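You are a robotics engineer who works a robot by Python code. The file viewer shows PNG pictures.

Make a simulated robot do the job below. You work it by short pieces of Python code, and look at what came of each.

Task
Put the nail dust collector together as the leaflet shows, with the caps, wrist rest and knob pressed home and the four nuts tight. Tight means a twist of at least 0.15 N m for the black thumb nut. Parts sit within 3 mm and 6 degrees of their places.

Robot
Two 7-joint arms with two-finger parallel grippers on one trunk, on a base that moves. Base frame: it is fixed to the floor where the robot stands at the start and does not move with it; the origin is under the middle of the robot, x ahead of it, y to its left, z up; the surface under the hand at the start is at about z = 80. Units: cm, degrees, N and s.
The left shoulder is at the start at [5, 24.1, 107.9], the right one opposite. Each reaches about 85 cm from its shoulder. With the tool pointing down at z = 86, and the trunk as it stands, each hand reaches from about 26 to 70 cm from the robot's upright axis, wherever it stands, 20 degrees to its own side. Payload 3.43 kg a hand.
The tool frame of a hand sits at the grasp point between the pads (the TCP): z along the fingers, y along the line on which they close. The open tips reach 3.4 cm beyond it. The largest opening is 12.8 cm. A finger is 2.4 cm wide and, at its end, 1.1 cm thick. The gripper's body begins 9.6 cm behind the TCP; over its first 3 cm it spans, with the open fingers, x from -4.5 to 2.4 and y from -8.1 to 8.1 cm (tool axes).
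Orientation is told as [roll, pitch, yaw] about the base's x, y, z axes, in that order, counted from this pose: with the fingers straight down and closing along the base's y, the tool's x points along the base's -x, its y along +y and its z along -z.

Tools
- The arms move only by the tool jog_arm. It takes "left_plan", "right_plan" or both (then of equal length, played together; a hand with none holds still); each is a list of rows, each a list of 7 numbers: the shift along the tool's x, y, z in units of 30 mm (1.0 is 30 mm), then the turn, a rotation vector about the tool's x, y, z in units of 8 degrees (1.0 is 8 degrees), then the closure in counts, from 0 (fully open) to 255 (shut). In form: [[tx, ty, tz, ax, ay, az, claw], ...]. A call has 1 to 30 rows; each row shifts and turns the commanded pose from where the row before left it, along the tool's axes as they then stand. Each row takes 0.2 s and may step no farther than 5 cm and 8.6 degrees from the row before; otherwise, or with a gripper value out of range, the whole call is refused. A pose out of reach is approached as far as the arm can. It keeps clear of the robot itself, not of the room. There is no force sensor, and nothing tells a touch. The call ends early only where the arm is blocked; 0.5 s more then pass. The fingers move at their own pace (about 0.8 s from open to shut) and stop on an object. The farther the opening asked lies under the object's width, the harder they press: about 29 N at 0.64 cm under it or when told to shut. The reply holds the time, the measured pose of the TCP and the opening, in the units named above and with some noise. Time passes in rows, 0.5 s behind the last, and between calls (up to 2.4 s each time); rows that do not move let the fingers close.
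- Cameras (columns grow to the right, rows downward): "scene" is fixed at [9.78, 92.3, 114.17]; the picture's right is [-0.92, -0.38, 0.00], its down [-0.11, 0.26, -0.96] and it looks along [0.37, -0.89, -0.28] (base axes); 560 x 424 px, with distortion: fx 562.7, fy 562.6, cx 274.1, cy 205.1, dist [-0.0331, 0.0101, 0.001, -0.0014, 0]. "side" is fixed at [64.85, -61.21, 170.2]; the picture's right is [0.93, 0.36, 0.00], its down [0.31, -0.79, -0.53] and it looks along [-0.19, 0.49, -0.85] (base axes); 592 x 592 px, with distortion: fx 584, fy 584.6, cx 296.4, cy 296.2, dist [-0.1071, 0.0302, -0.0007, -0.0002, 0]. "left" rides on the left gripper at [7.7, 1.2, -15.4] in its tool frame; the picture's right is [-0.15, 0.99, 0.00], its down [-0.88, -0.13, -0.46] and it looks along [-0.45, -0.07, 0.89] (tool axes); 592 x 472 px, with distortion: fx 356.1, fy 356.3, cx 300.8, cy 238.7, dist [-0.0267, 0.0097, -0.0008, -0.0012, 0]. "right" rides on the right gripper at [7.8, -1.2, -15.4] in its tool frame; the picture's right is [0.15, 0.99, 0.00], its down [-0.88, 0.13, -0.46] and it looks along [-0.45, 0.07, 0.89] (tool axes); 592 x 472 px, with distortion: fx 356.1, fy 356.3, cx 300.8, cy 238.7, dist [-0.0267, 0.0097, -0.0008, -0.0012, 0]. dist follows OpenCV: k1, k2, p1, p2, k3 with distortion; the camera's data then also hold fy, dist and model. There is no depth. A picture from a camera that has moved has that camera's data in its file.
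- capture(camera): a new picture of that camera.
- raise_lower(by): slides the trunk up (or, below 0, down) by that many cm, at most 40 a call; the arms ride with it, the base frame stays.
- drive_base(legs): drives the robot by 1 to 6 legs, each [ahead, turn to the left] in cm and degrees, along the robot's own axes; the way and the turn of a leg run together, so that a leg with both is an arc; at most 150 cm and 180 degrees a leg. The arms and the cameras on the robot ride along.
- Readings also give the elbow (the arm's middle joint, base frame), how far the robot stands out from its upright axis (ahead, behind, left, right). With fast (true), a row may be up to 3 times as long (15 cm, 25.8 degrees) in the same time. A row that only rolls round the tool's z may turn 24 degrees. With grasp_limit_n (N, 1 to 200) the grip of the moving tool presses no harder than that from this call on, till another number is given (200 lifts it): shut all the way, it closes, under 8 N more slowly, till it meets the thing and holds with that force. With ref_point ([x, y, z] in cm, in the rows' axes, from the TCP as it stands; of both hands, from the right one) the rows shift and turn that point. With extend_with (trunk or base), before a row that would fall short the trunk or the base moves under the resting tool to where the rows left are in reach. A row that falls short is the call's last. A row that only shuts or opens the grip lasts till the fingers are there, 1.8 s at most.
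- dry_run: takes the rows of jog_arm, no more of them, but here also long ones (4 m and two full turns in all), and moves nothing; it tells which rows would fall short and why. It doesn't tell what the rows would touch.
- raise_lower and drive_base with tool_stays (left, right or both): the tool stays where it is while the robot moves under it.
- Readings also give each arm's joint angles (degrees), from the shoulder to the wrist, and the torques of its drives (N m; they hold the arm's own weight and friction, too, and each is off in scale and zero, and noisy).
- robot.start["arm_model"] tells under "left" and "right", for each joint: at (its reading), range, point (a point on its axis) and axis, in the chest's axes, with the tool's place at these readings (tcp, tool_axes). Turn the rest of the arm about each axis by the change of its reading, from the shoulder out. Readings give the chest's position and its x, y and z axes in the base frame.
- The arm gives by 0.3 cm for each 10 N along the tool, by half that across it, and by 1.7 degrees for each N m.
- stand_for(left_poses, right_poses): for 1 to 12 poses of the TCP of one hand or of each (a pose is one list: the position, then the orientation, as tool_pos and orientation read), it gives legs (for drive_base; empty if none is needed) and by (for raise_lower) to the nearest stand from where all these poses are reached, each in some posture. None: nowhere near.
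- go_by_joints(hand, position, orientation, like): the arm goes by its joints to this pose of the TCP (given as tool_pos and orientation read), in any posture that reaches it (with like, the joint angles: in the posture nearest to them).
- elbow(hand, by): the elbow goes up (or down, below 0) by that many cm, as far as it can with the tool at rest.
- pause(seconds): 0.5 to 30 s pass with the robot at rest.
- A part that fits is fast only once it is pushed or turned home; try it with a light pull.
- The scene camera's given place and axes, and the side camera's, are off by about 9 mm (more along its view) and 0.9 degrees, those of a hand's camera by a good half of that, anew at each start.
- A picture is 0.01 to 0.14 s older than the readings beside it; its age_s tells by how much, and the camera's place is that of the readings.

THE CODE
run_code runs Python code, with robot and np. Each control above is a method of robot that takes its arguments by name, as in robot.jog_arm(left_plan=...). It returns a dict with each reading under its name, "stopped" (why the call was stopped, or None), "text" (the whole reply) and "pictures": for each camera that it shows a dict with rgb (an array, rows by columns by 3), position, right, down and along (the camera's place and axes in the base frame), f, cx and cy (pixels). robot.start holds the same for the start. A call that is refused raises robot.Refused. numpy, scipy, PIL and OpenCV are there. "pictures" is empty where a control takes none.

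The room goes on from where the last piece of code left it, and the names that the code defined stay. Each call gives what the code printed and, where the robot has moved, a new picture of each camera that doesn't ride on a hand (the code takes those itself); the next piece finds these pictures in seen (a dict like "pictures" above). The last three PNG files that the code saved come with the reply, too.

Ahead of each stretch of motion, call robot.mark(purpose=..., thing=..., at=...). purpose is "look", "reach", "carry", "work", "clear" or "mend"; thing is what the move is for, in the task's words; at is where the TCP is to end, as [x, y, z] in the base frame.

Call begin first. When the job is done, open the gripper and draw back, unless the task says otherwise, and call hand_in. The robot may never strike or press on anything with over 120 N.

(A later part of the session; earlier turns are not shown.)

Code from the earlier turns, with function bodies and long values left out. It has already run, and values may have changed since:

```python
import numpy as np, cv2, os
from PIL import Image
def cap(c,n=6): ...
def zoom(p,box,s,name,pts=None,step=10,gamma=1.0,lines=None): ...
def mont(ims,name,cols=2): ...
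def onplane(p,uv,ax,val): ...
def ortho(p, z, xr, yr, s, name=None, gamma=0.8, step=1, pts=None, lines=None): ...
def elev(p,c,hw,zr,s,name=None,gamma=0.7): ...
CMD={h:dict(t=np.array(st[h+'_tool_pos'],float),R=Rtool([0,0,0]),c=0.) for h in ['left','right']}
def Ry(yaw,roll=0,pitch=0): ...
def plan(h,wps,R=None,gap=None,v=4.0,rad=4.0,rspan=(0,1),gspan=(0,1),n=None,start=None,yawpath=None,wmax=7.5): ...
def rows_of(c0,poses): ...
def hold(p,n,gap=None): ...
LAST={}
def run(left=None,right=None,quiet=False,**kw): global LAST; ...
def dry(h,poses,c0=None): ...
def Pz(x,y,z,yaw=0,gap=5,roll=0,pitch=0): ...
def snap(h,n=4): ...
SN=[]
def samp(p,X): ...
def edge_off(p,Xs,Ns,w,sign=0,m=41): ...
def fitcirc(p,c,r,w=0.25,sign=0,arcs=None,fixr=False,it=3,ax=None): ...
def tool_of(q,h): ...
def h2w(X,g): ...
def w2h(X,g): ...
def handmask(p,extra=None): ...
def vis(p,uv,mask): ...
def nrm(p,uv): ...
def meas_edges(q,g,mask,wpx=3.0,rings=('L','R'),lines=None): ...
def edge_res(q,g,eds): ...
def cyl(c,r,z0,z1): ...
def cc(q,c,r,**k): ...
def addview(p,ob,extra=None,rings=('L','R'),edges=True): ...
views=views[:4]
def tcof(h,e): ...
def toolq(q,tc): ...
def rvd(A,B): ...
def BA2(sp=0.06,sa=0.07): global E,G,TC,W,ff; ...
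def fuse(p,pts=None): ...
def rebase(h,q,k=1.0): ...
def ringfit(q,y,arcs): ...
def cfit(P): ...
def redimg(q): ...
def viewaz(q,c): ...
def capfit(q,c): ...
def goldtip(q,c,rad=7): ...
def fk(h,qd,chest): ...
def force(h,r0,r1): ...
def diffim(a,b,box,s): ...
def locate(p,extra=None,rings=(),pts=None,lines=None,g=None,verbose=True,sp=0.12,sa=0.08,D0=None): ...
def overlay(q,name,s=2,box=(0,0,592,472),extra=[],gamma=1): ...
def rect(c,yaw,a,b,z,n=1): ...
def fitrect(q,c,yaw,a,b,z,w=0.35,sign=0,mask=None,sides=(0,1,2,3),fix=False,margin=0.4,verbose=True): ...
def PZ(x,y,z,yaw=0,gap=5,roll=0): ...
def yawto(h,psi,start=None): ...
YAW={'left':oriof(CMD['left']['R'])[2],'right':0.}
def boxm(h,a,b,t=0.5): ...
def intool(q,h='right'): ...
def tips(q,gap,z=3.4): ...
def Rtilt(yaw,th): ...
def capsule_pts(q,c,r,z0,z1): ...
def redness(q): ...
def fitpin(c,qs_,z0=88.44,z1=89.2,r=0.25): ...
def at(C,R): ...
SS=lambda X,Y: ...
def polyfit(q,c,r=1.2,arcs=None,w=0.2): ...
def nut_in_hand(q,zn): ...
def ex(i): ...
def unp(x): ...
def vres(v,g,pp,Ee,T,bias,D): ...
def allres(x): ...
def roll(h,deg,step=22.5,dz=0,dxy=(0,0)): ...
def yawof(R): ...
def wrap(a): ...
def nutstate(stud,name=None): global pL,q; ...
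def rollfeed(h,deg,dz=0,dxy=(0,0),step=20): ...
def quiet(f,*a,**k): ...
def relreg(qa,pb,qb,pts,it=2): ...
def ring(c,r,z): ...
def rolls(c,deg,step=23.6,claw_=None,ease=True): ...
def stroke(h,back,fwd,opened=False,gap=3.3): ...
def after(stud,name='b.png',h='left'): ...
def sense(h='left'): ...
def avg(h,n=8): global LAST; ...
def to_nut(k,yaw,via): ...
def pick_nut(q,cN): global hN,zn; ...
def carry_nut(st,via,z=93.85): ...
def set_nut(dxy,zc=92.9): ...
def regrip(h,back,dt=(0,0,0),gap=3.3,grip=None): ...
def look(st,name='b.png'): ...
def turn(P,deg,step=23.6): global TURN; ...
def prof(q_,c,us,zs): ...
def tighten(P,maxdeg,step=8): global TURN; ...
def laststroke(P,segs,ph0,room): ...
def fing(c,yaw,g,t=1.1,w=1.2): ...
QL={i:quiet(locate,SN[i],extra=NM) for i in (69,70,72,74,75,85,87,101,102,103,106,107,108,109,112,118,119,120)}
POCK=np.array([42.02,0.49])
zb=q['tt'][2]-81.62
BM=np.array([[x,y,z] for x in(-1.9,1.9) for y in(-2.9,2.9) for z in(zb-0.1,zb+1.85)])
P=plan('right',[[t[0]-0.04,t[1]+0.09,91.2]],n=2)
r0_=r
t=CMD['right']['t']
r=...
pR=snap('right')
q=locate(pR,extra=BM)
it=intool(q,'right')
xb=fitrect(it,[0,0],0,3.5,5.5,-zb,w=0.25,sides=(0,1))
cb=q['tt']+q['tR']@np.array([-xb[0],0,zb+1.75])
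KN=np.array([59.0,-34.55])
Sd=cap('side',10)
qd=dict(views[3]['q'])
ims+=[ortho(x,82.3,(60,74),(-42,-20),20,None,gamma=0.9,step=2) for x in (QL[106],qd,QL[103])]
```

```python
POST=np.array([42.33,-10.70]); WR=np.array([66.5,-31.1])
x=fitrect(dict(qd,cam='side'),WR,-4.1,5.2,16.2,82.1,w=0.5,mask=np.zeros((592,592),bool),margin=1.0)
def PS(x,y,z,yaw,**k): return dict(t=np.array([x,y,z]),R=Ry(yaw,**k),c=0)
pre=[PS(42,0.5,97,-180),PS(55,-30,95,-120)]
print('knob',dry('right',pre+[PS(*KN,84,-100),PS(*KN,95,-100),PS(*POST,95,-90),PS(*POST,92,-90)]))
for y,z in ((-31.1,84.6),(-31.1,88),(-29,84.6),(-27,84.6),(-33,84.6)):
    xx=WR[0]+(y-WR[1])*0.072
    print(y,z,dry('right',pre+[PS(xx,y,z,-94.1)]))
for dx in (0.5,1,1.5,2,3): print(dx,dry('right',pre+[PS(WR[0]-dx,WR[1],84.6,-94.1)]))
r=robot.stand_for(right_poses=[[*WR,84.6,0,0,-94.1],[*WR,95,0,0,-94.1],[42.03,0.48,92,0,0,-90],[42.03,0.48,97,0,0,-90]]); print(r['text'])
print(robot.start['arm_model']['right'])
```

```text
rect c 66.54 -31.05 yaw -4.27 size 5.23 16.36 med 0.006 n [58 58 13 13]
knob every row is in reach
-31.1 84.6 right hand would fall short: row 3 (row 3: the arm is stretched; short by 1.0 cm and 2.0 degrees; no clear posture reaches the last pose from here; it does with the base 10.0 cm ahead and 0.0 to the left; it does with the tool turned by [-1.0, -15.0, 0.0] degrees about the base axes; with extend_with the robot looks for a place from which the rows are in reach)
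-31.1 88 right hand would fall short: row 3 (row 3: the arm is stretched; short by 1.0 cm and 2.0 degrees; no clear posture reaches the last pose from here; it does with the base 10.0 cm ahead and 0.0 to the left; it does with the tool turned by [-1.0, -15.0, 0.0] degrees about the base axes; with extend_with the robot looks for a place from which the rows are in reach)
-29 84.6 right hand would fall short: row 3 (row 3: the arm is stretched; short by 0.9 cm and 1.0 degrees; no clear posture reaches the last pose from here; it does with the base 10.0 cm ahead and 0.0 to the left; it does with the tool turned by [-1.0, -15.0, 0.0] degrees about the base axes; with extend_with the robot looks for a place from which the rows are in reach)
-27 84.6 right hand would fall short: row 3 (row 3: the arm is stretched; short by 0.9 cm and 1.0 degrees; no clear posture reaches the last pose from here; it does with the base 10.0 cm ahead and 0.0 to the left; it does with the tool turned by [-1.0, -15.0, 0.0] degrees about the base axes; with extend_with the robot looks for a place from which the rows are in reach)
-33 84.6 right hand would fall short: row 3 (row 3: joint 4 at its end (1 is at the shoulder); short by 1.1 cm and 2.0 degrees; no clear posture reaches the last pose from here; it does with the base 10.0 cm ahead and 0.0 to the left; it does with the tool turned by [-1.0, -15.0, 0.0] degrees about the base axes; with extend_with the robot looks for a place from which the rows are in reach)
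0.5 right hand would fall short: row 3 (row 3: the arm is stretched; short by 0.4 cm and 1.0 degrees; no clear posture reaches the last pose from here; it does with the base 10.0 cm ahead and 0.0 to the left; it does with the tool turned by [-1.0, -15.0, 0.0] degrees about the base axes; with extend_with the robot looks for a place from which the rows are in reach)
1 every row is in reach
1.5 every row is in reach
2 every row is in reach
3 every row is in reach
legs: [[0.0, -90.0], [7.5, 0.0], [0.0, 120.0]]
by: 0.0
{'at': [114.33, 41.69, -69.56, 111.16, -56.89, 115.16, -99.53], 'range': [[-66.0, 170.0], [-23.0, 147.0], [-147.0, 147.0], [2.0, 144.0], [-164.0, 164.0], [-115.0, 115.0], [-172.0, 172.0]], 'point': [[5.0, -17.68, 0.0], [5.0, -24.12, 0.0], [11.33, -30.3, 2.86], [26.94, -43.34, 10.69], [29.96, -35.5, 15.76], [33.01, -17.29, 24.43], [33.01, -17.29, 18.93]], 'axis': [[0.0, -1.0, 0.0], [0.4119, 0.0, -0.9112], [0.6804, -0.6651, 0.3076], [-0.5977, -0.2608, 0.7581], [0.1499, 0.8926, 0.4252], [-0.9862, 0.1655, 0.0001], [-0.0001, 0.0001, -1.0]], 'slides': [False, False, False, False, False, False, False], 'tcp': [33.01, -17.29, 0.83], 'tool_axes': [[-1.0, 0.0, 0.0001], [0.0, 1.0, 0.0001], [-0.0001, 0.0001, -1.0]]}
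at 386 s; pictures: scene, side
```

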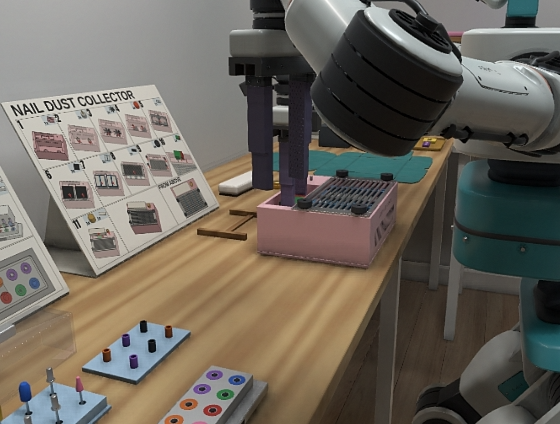

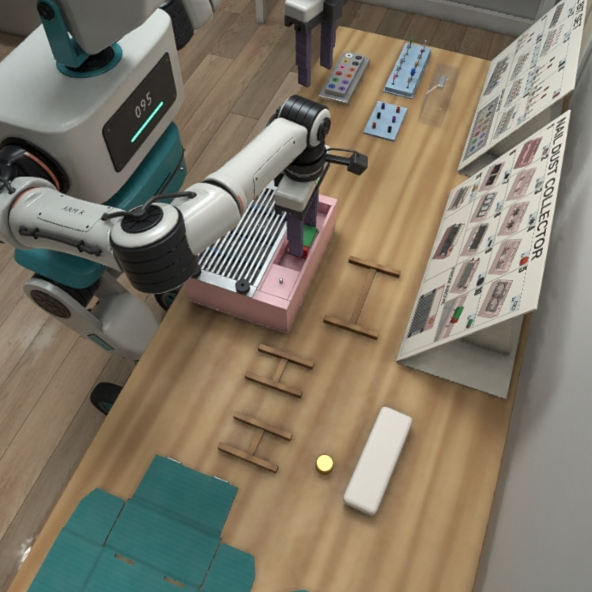

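```python
Sc=cap('scene',8); qc=dict(views[0]['q']); qc['rgb']=Sc['rgb']
zoom(qc,(330,150,560,424),4,'a.png',gamma=0.6,step=20)
zoom(qd,(0,100,260,592),2.4,'b.png',gamma=0.6,step=20)
mont([Image.fromarray((255*(SN[i]['rgb']/255.)**0.6).astype(np.uint8)) for i in (98,90,112,119)],'c.png')
for uv in ((385,300),(385,420),(440,200),(440,280)):
    print(uv,[onplane(qc,np.array([uv],float),0,x).round(1).tolist() for x in (24,27)])
print('waist front',onplane(qc,np.array([[453,200.]]),1,0),onplane(qc,np.array([[453,260.]]),1,0),onplane(qc,np.array([[463,100.]]),1,0))
```

```text
(385, 300) [[24.0, 4.2, 72.1], [27.0, -13.9, 63.5]]
(385, 420) [[24.0, -3.9, 42.2], [27.0, -23.7, 27.6]]
(440, 200) [[24.0, -95.9, 64.1], [27.0, -134.4, 53.9]]
(440, 280) [[24.0, -127.4, 22.2], [27.0, -172.3, 3.5]]
waist front [14.46  0.   89.72] [13.64  0.   79.31] [ 14.18   0.   105.96]
at 386 s; pictures: a.png, b.png, c.png
```

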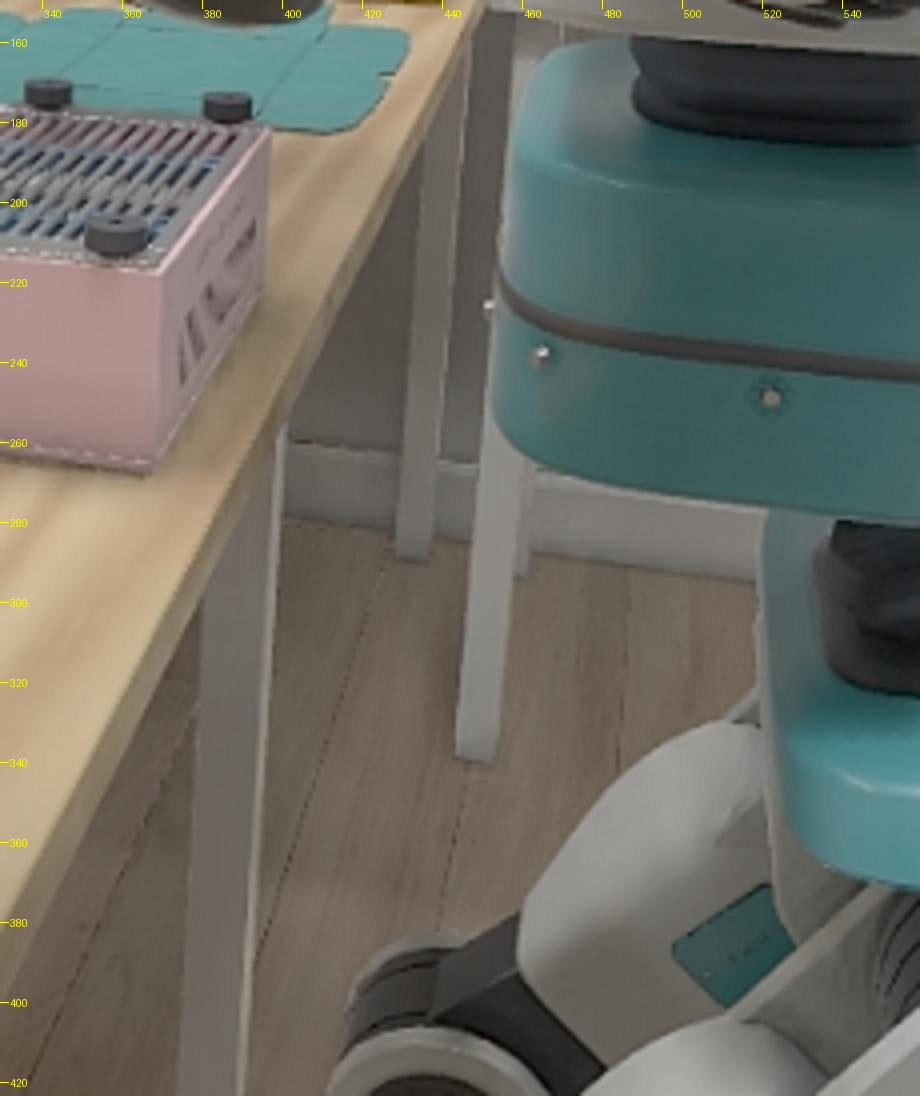

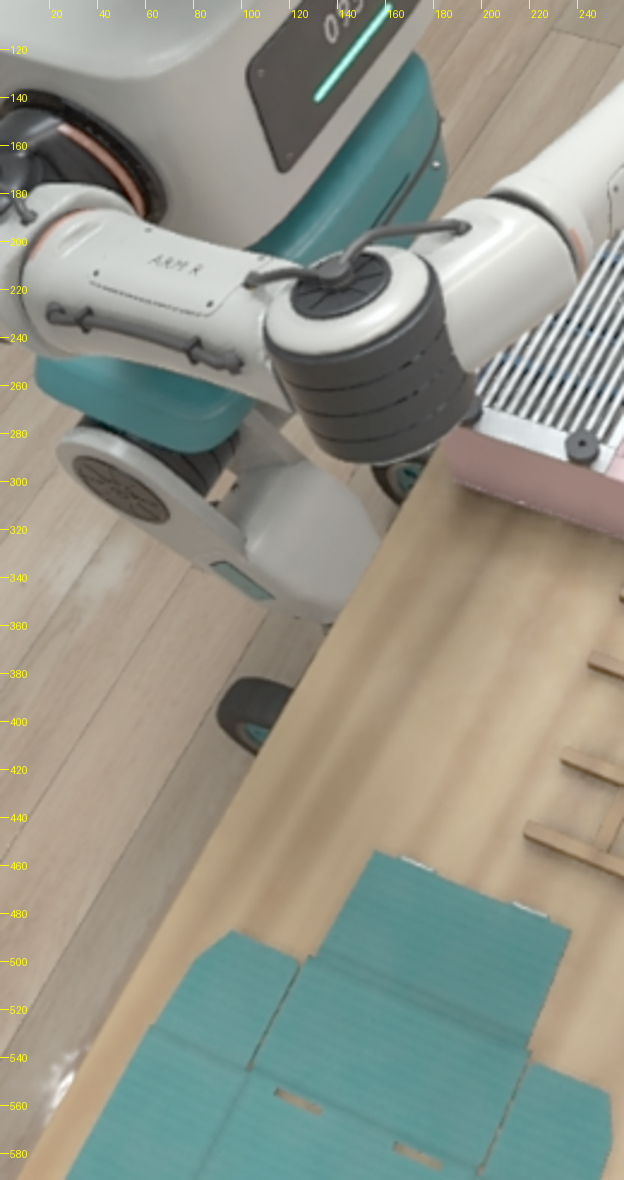

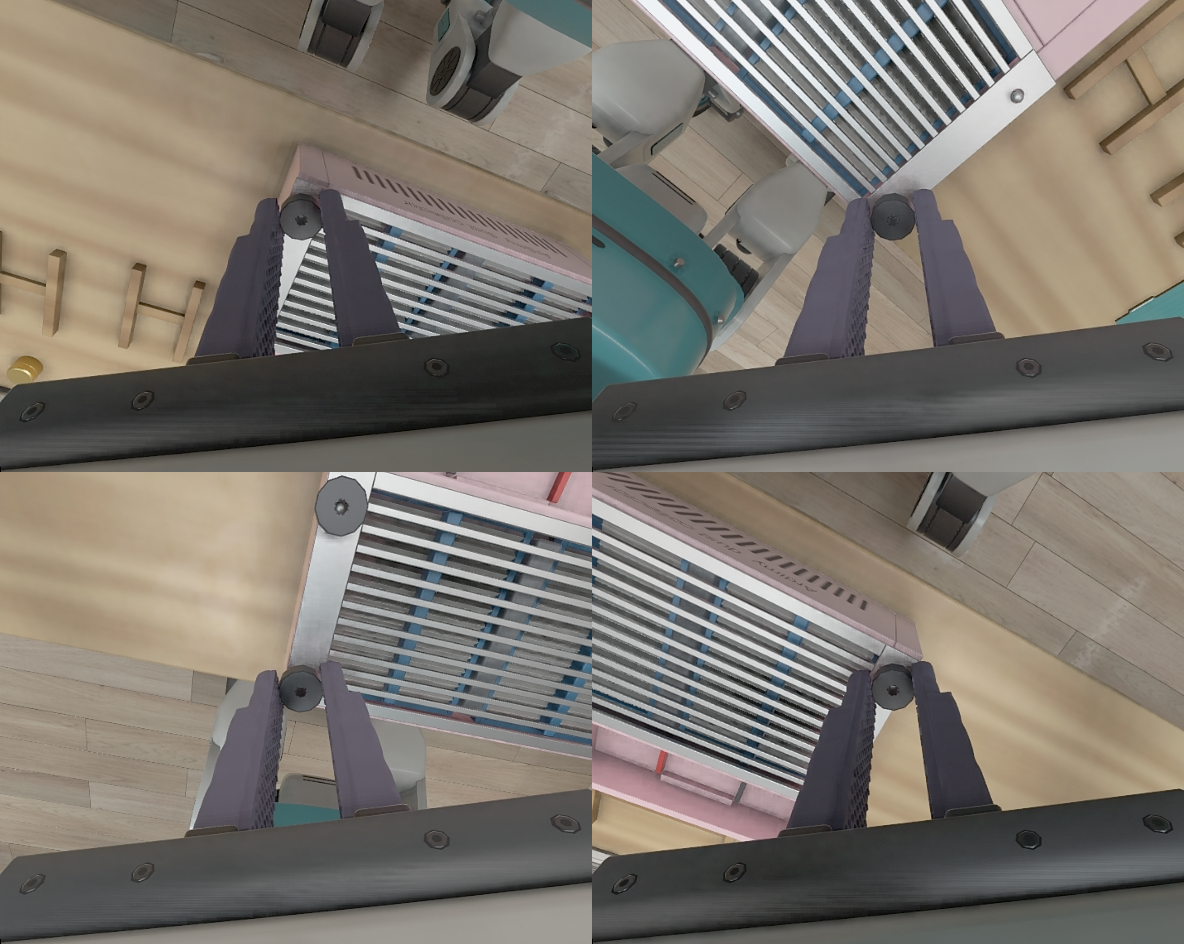

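```python
robot.mark(purpose='clear',thing='battery',at=[*POCK,95])
run(right=hold(CMD['right'],1,gap=6.3),quiet=True)
pB=snap('right')
robot.mark(purpose='reach',thing='gold knob',at=[*KN,84])
t=CMD['right']['t']
P=plan('right',[[t[0],t[1],96],[*KN,94],[*KN,85.6]],R=Ry(-100),gap=4.2,v=3.8,rad=[2.8,5],rspan=(0.1,0.88),gspan=(0.2,0.8))
rw=np.array(rows_of(CMD['right'],P)); print(len(P),3*np.linalg.norm(rw[:,:3],axis=1).max(),8*np.abs(rw[:,5]).max()); print(np.round([p['t'] for p in P[:7]],1).tolist())
r=run(right=P); YAW['right']=-100
pR=snap('right'); q=fuse(pR)
zoom(pR,(200,120,400,300),5,'a.png',gamma=0.7)
qB=locate(pB,extra=BM); ortho(qB,87.35,(38,46.5),(-6,7),80,'b.png',gamma=0.7,lines=[np.array([[40.13,-2.4],[43.9,-2.4],[43.9,3.38],[40.13,3.38],[40.13,-2.4]])])
```

```text
snap 129 right cam in read frame [  7.73  -1.14 -15.5 ] in cmd frame [  7.72  -1.02 -15.46]
19 3.537981319845395 7.206477732793544
[[42.0, 0.6, 90.6], [42.0, 0.6, 91.7], [42.0, 0.6, 93.6], [42.5, -0.6, 95.7], [44.0, -3.5, 95.8], [45.5, -6.7, 95.6], [47.1, -9.9, 95.4]]
right pos [ 59.   -34.64  85.57] err [ 0.   -0.09 -0.03] ori [-0.1, -0.1, -99.8] gap 4.23 q [96.0, 39.8, -99.3, 59.2, -83.3, 87.7, -61.3] tq [14.78, -0.42, 5.66, -0.36, -0.05, -0.08, 0.11]
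clock 390.9 stopped None chest [-0.03, -0.0, 107.85] base [-0.22, -0.08, 0.3]
snap 130 right cam in read frame [  7.76  -1.13 -15.45] in cmd frame [  7.69  -1.11 -15.41]
fuse tool [ 59.01 -34.61  85.6 ] [ -0.07  -0.05 -99.73] t-cmd [ 0.01 -0.06  0.  ]
locate n 145 med 0.25 D [ 0.07 -0.12  0.07  0.04  0.04 -0.15] tool [42.02  0.48 90.21] [  0.16  -0.04 179.76] t-cmd [ 0.06 -0.17 -0.04] t-read [ 0.1   0.01 -0.02]
at 391 s; pictures: scene, side, a.png, b.png
```

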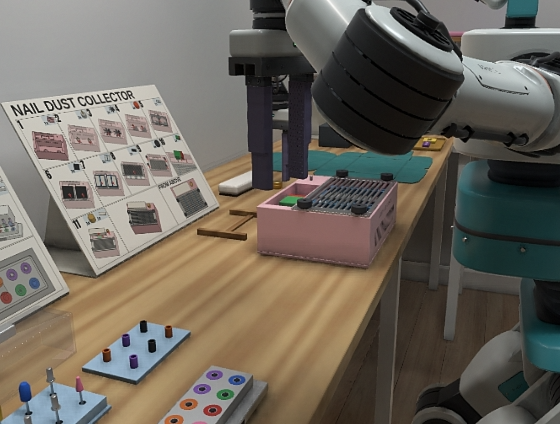

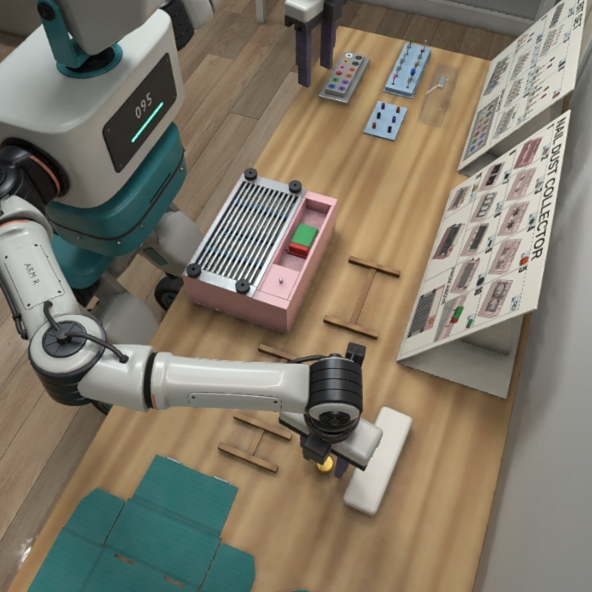

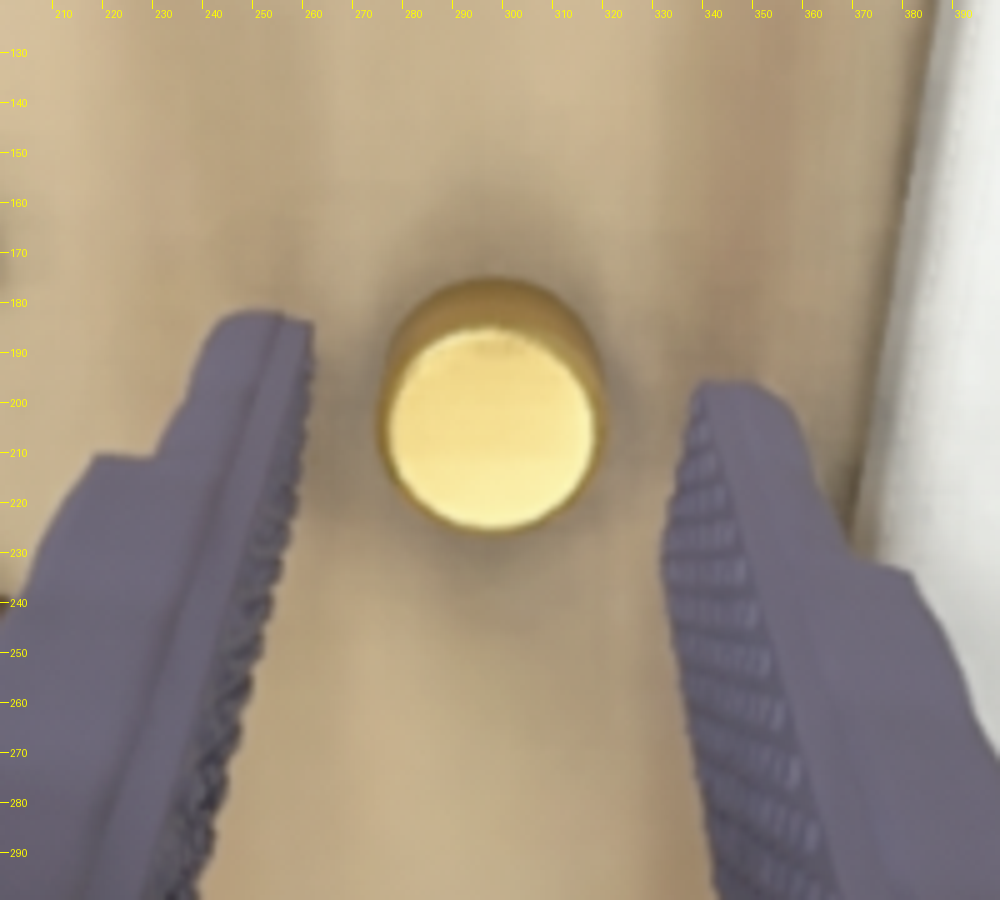

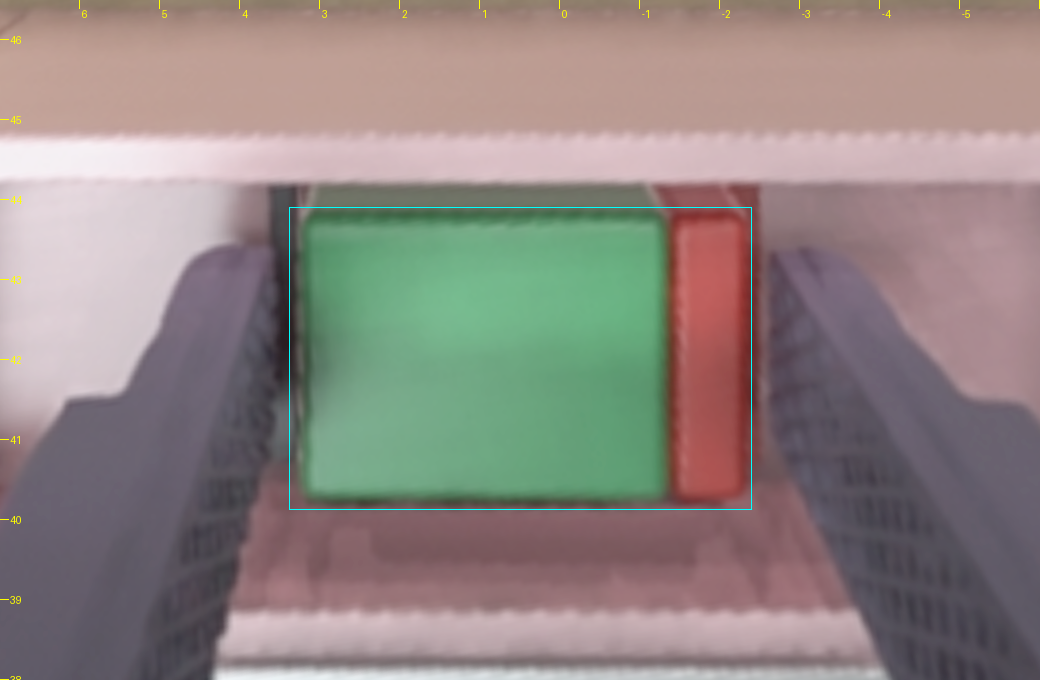

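```python
for z in (81.1,81.3,81.5,81.7):
    a=fitcirc(q,[*KN,z],1.28,sign=-1,w=0.3); b=fitcirc(qd,[*KN,z],1.28,sign=-1,w=0.35)
    print(z,a[0],round(a[1],3),b[0],round(b[1],3))
for z in (79.87,80.0):
    print('bottom',z,fitcirc(q,[*KN,z],1.4,sign=1,w=0.3,arcs=[(25,135)],fixr=True))
mont([elev(qc,KN,3,(78.5,83),100),elev(QL[98],KN,3,(78.5,83),100),elev(QL[97],KN,3,(78.5,83),100),elev(QL[102],KN,3,(78.5,83),100)],'a.png')
Image.fromarray(pR['rgb']).resize((888,708)).save('b.png')
```

```text
81.1 [ 58.99 -34.89  81.1 ] 1.232 [ 58.99 -34.51  81.1 ] 1.239
81.3 [ 58.99 -34.81  81.3 ] 1.219 [ 59.   -34.57  81.3 ] 1.237
81.5 [ 59.   -34.73  81.5 ] 1.207 [ 59.02 -34.63  81.5 ] 1.234
81.7 [ 59.   -34.65  81.7 ] 1.195 [ 59.03 -34.69  81.7 ] 1.231
bottom 79.87 (array([ 59.  , -34.71,  79.87]), np.float64(1.4), 0.004262519000350283, 1.0)
bottom 80.0 (array([ 59.  , -34.67,  80.  ]), np.float64(1.4), 0.003640402549858846, 1.0)
at 391 s; pictures: a.png, b.png
```

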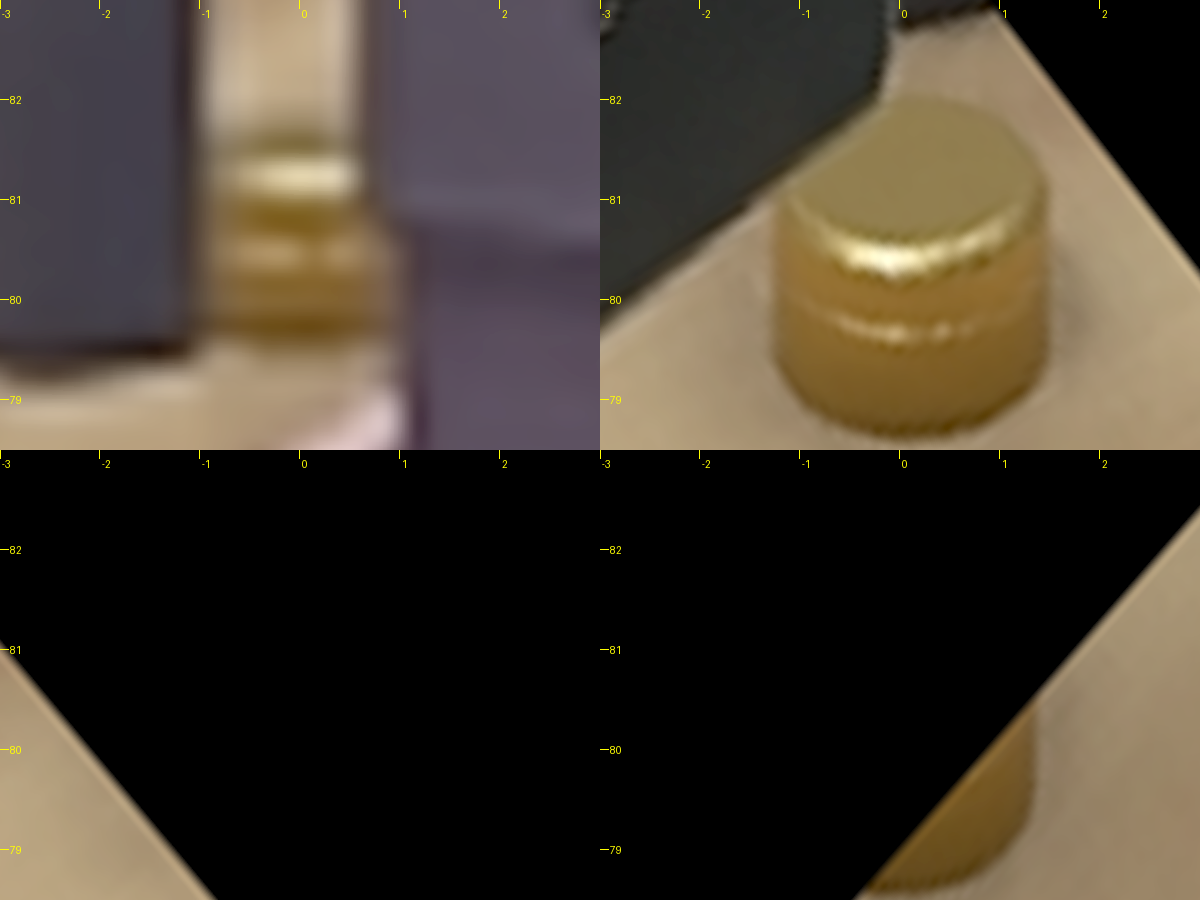

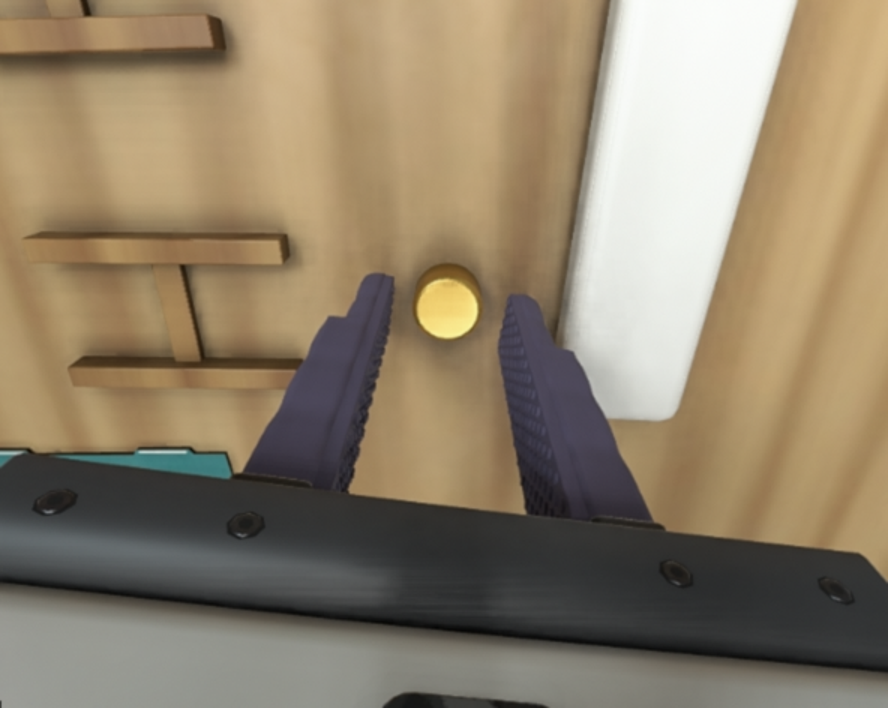

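```python
t=CMD['right']['t']; d=np.array([59.0,-34.68])-q['tt'][:2]
P=plan('right',[[t[0]+d[0],t[1]+d[1],84.1]],gap=3.6,n=3); P+=hold(P[-1],1,gap=2.0)
r=run(right=P)
pR=snap('right'); q=fuse(pR); zk=q['tt'][2]-81.62
def knob_in_hand(q):
    it=intool(q,'right'); c,r_,e,f=fitcirc(it,[0,0,-zk],1.2,sign=-1,w=0.25,arcs=[(-65,65),(115,245)])
    cb=fitcirc(it,[c[0],c[1],-zk-1.75],1.4,w=0.25,arcs=[(135,225)],fixr=True)[0]
    print('knob top',c,round(r_,3),round(e,3),'bottom',cb); return np.array([-c[0],c[1],zk])
hK=knob_in_hand(q); print('zk',zk)
KM=np.array([[1.5*np.cos(a),1.5*np.sin(a),z] for a in np.arange(0,6.3,0.4) for z in(zk-0.1,zk+1.85)])
if 2.5<LAST['right_finger_gap']<3.0:
    robot.mark(purpose='carry',thing='gold knob',at=[*POST,92.7])
    t=CMD['right']['t']; tg=POST-(Ry(-100)@hK)[:2]+np.array([-0.02,0.08])
    P=plan('right',[[t[0],t[1],96.4],[*tg,96.4],[*tg,94.2]],v=3.6,rad=[6,2.0])
    print(np.round([p['t'] for p in P],1).tolist())
    r=run(right=P)
    pR=snap('right'); q=locate(pR,extra=KM); overlay(q,'n1.png',s=1.5)
    h2=knob_in_hand(q); ck=q['tt']+q['tR']@(h2+[0,0,1.75]); print('knob bottom centre',ck,'offset',POST-ck[:2])
```

```text
right pos [ 59.   -34.49  83.92] err [ 0.01  0.13 -0.18] ori [-0.1, -0.1, -99.8] gap 2.7 q [94.4, 39.8, -99.5, 59.1, -83.7, 86.1, -61.4] tq [14.43, -1.04, 5.47, -0.93, 0.06, -0.03, 0.03]
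clock 392.8 stopped None chest [0.07, 0.02, 107.73] base [-0.22, -0.08, 0.3]
snap 131 right cam in read frame [  7.51  -1.15 -15.55] in cmd frame [  7.66  -1.16 -15.36]
fuse tool [ 58.97 -34.6   84.01] [ -0.06  -0.02 -99.75] t-cmd [-0.02  0.01 -0.09]
knob top [-0.07 -0.01 -2.39] 1.225 0.019 bottom [-0.01  0.02 -4.14]
zk 2.388938748538635
[[59.0, -34.6, 84.5], [59.0, -34.6, 85.8], [59.0, -34.6, 87.9], [59.0, -34.6, 90.9], [58.5, -33.9, 94.1], [57.0, -31.7, 96.1], [55.0, -29.0, 96.4], [53.1, -26.2, 96.4], [51.2, -23.4, 96.4], [49.2, -20.6, 96.4], [47.3, -17.8, 96.4], [45.4, -15.1, 96.4], [43.7, -12.6, 96.4], [42.5, -11.0, 95.8], [42.3, -10.7, 94.6], [42.3, -10.7, 94.2]]
right pos [ 42.23 -10.78  94.2 ] err [-0.08 -0.09  0.  ] ori [-0.2, -0.1, -99.8] gap 2.71 q [106.9, 31.7, -92.5, 103.7, -74.4, 92.9, -8.1] tq [12.12, 0.08, 6.41, -1.23, -0.04, -0.09, 0.1]
clock 396.4 stopped None chest [0.13, -0.08, 107.73] base [-0.22, -0.08, 0.3]
snap 132 right cam in read frame [  7.76  -1.08 -15.41] in cmd frame [  7.68  -1.12 -15.4 ]
locate n 78 med 0.11 D [ 0.05  0.02  0.12  0.02  0.07 -0.02] tool [ 42.34 -10.82  94.12] [ -0.14  -0.07 -99.8 ] t-cmd [ 0.03 -0.13 -0.08] t-read [ 0.11 -0.04 -0.08]
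knob top [-0.09  0.01 -2.39] 1.225 0.012 bottom [ 0.01  0.01 -4.14]
knob bottom centre [ 42.35 -10.74  89.98] offset [-0.02  0.04]
at 396 s; pictures: scene, side, n1.png
```

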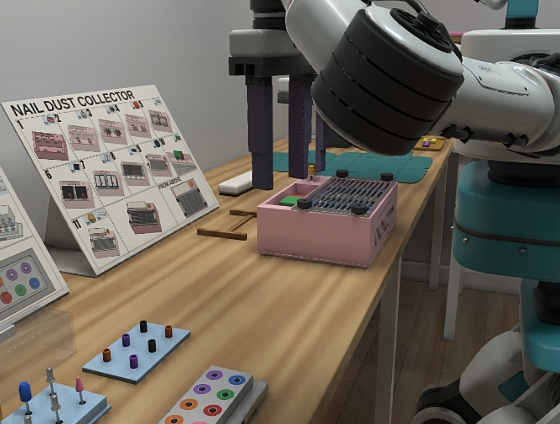

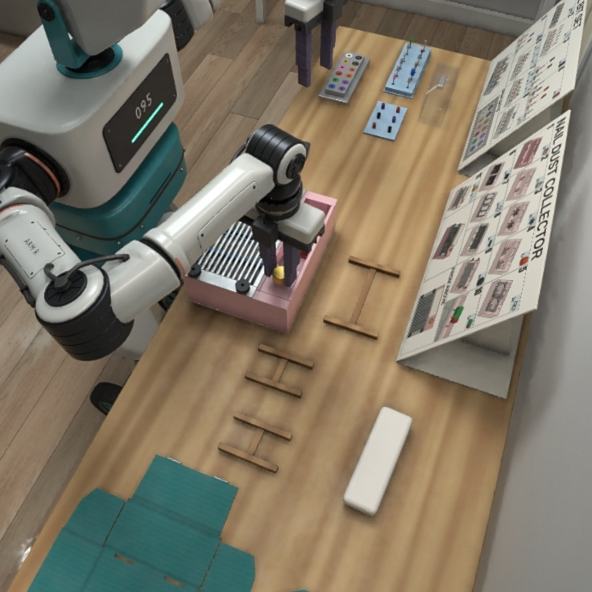

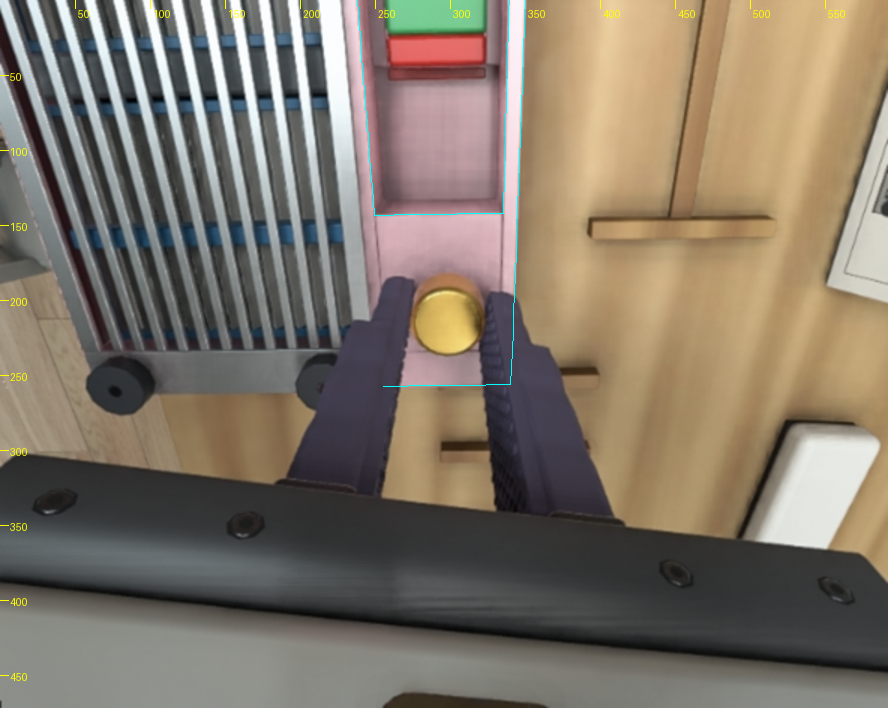

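```python
t=CMD['right']['t']; r0_=LAST
P=plan('right',[[t[0]-0.01,t[1]+0.09,t[2]-0.3],[t[0]-0.01,t[1]+0.09,93.2]],n=4,rad=0.2)
r=run(right=P); print('force',force('right',r0_,r))
def kstate():
    global pR,q
    pR=snap('right'); q=locate(pR,extra=KM); h2=knob_in_hand(q); ck=q['tt']+q['tR']@np.array([0.04,0,zk+1.75]); print('knob bottom centre',ck,'offset',POST-ck[:2])
kstate(); zoom(pR,(220,130,380,280),6,'a.png',gamma=0.8)
```

```text
right pos [ 42.23 -10.75  93.29] err [-0.07 -0.15  0.09] ori [-0.1, -0.1, -99.8] gap 2.71 q [106.0, 31.7, -93.0, 104.2, -75.4, 92.0, -7.8] tq [11.71, -0.87, 6.15, -1.52, 0.1, 0.04, 0.01]
clock 397.5 stopped None chest [0.13, -0.08, 107.72] base [-0.22, -0.08, 0.3]
force [0.62 0.18 0.6 ]
snap 133 right cam in read frame [  7.86  -1.09 -15.28] in cmd frame [  7.72  -1.14 -15.36]
locate n 77 med 0.13 D [0.04 0.11 0.03 0.06 0.04 0.  ] tool [ 42.31 -10.73  93.2 ] [ -0.07  -0.05 -99.83] t-cmd [ 0.01 -0.13  0.  ] t-read [ 0.08  0.02 -0.09]
knob top [-0.09  0.01 -2.39] 1.224 0.011 bottom [-0.01  0.03 -4.14]
knob bottom centre [ 42.31 -10.7   89.06] offset [ 0.02 -0.  ]
at 397 s; pictures: scene, side, a.png
```

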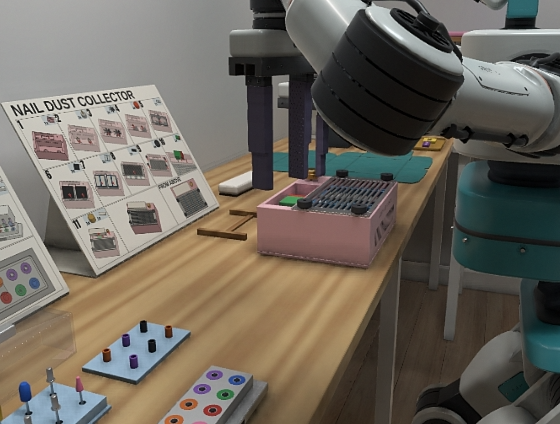

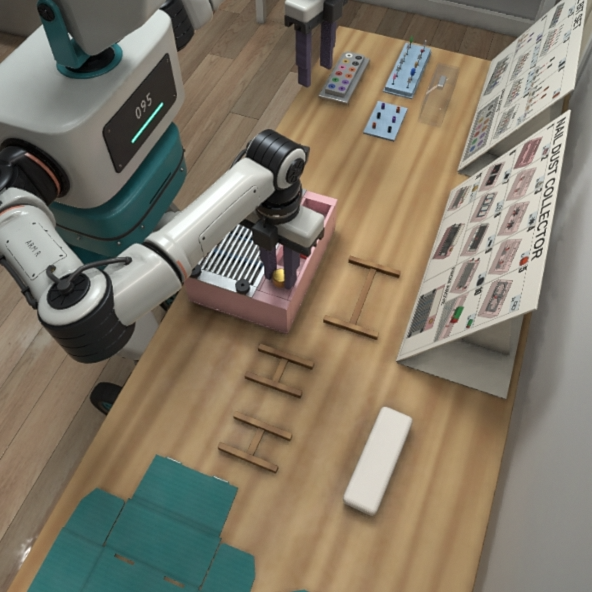

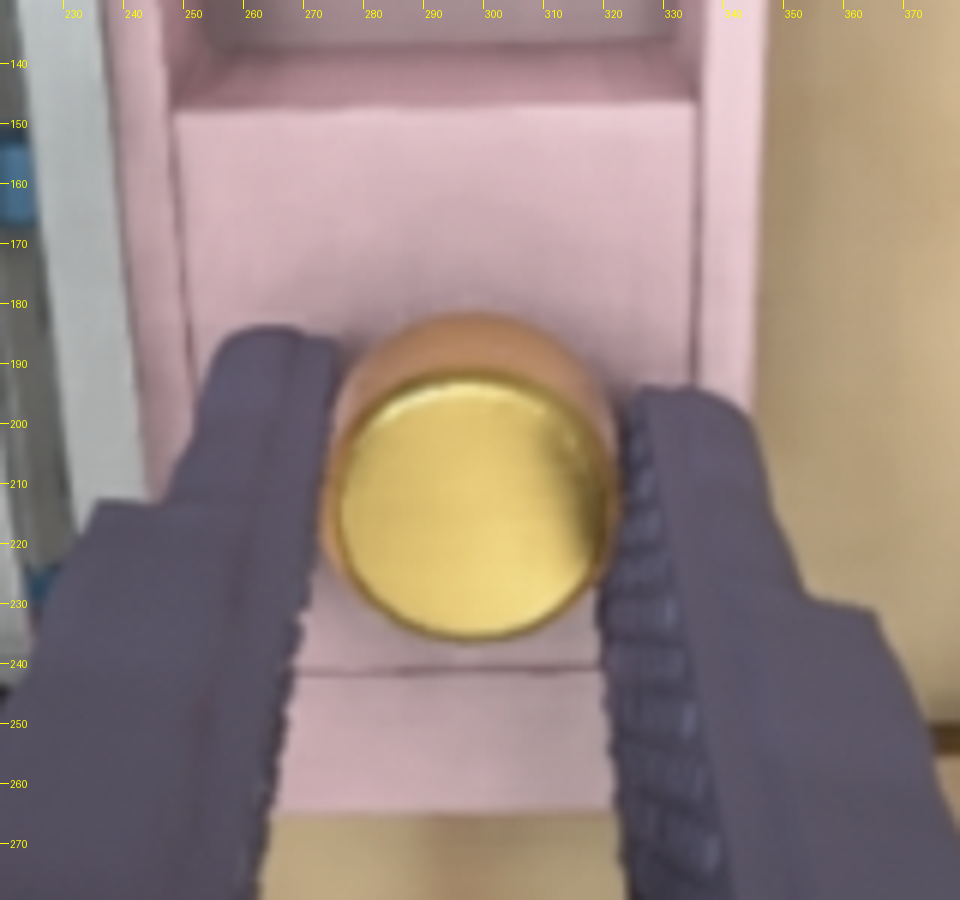

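```python
robot.mark(purpose='work',thing='gold knob (press home)',at=[*POST,92.55])
t=CMD['right']['t']; r0_=LAST
P=plan('right',[[t[0],t[1],91.75]],n=5,gap=0.0,gspan=(0,0.1)); P+=hold(P[-1],2)
r=run(right=P); print('force',force('right',r0_,r))
kstate(); zoom(pR,(220,130,380,280),6,'a.png',gamma=0.8)
```

```text
right pos [ 42.31 -10.68  92.58] err [ 0.01 -0.08  0.83] ori [0.1, 0.3, -100.0] gap 2.71 q [105.2, 32.0, -93.2, 104.6, -76.3, 91.2, -7.7] tq [6.35, -0.94, 1.48, -0.49, -0.49, -0.26, 0.01]
clock 398.9 stopped None chest [-0.03, 0.05, 107.7] base [-0.22, -0.08, 0.3]
force [-2.58 -0.51 15.96]
snap 134 right cam in read frame [  7.8   -1.2  -15.46] in cmd frame [  7.65  -1.21 -16.33]
locate n 75 med 0.15 D [ 0.06  0.09  0.14  0.05  0.06 -0.16] tool [ 42.31 -10.73  92.56] [  0.11   0.32 -99.91] t-cmd [ 0.01 -0.13  0.81] t-read [ 0.   -0.05 -0.02]
knob top [-0.02  0.03 -2.39] 1.24 0.009 bottom [ 0.04  0.02 -4.14]
knob bottom centre [ 42.33 -10.67  88.43] offset [-0.   -0.03]
at 399 s; pictures: scene, side, a.png
```

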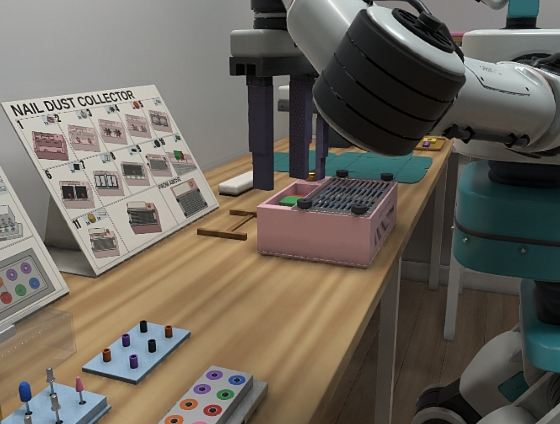

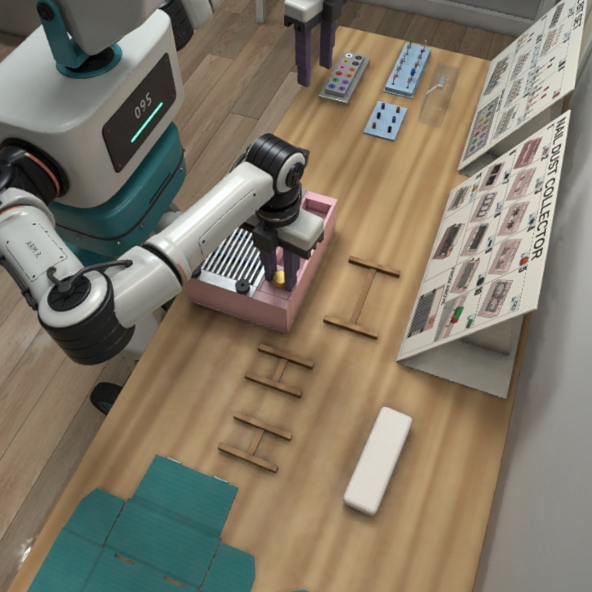

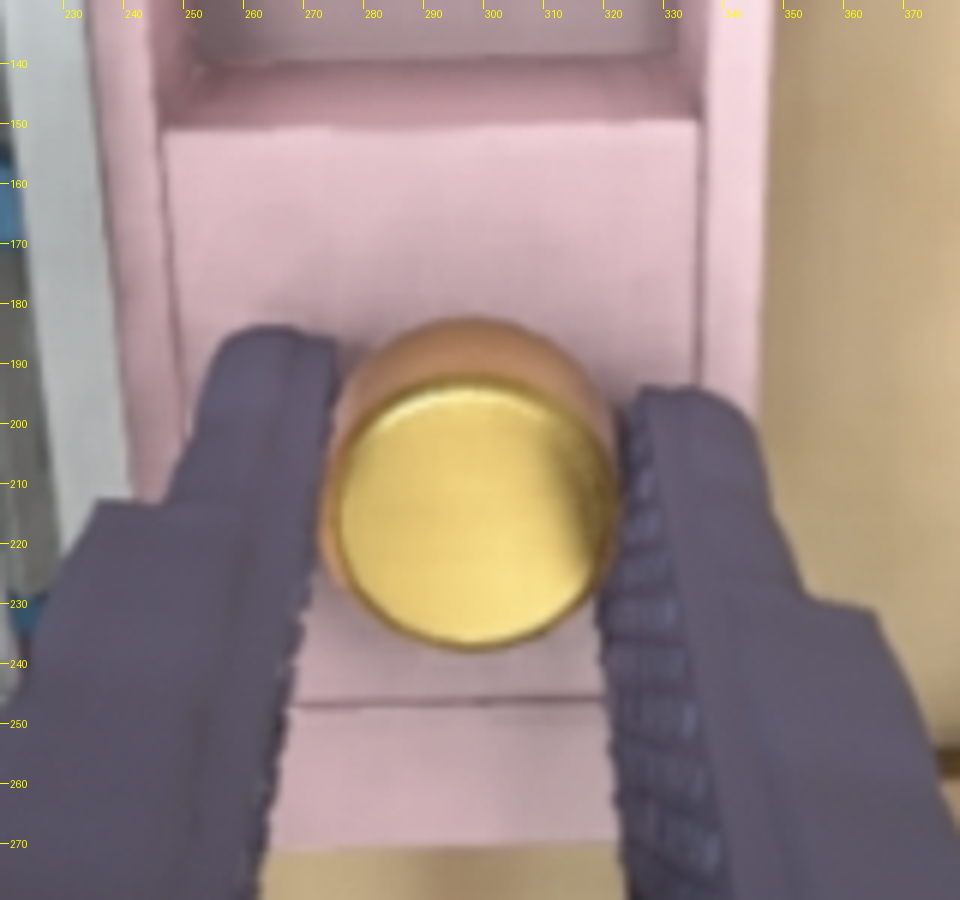

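```python
robot.mark(purpose='work',thing='gold knob (light pull)',at=[*POST,92.7])
t=CMD['right']['t']
P=plan('right',[[t[0],t[1],92.98]],n=3); P+=hold(P[-1],1)
r=run(right=P); print('force',force('right',r0_,r))
kstate()
S=cap('scene',12); q_=dict(views[0]['q']); q_['rgb']=S['rgb']
mont([elev(q_,POST,3.5,(87,94),90),zoom(pR,(220,130,380,280),4.2,None,gamma=0.8)],'a.png')
```

```text
right pos [ 42.25 -10.77  92.98] err [-0.05 -0.17  0.  ] ori [0.0, 0.2, -99.7] gap 2.7 q [105.6, 31.8, -92.9, 104.3, -75.7, 91.9, -7.8] tq [12.55, -0.78, 6.12, -1.41, -0.15, 0.2, 0.13]
clock 400.1 stopped None chest [-0.05, 0.07, 107.81] base [-0.22, -0.08, 0.3]
force [-0.65  0.91 -0.86]
snap 135 right cam in read frame [  7.86  -1.01 -15.44] in cmd frame [  7.62  -1.07 -15.47]
locate n 76 med 0.13 D [-0.01  0.03  0.1  -0.05 -0.08 -0.03] tool [ 42.33 -10.76  92.97] [ -0.07   0.11 -99.77] t-cmd [ 0.03 -0.16 -0.01] t-read [ 0.08  0.01 -0.01]
knob top [-0.01  0.02 -2.39] 1.239 0.011 bottom [ 0.05  0.04 -4.14]
knob bottom centre [ 42.34 -10.71  88.83] offset [-0.01  0.01]
at 400 s; pictures: scene, side, a.png
```

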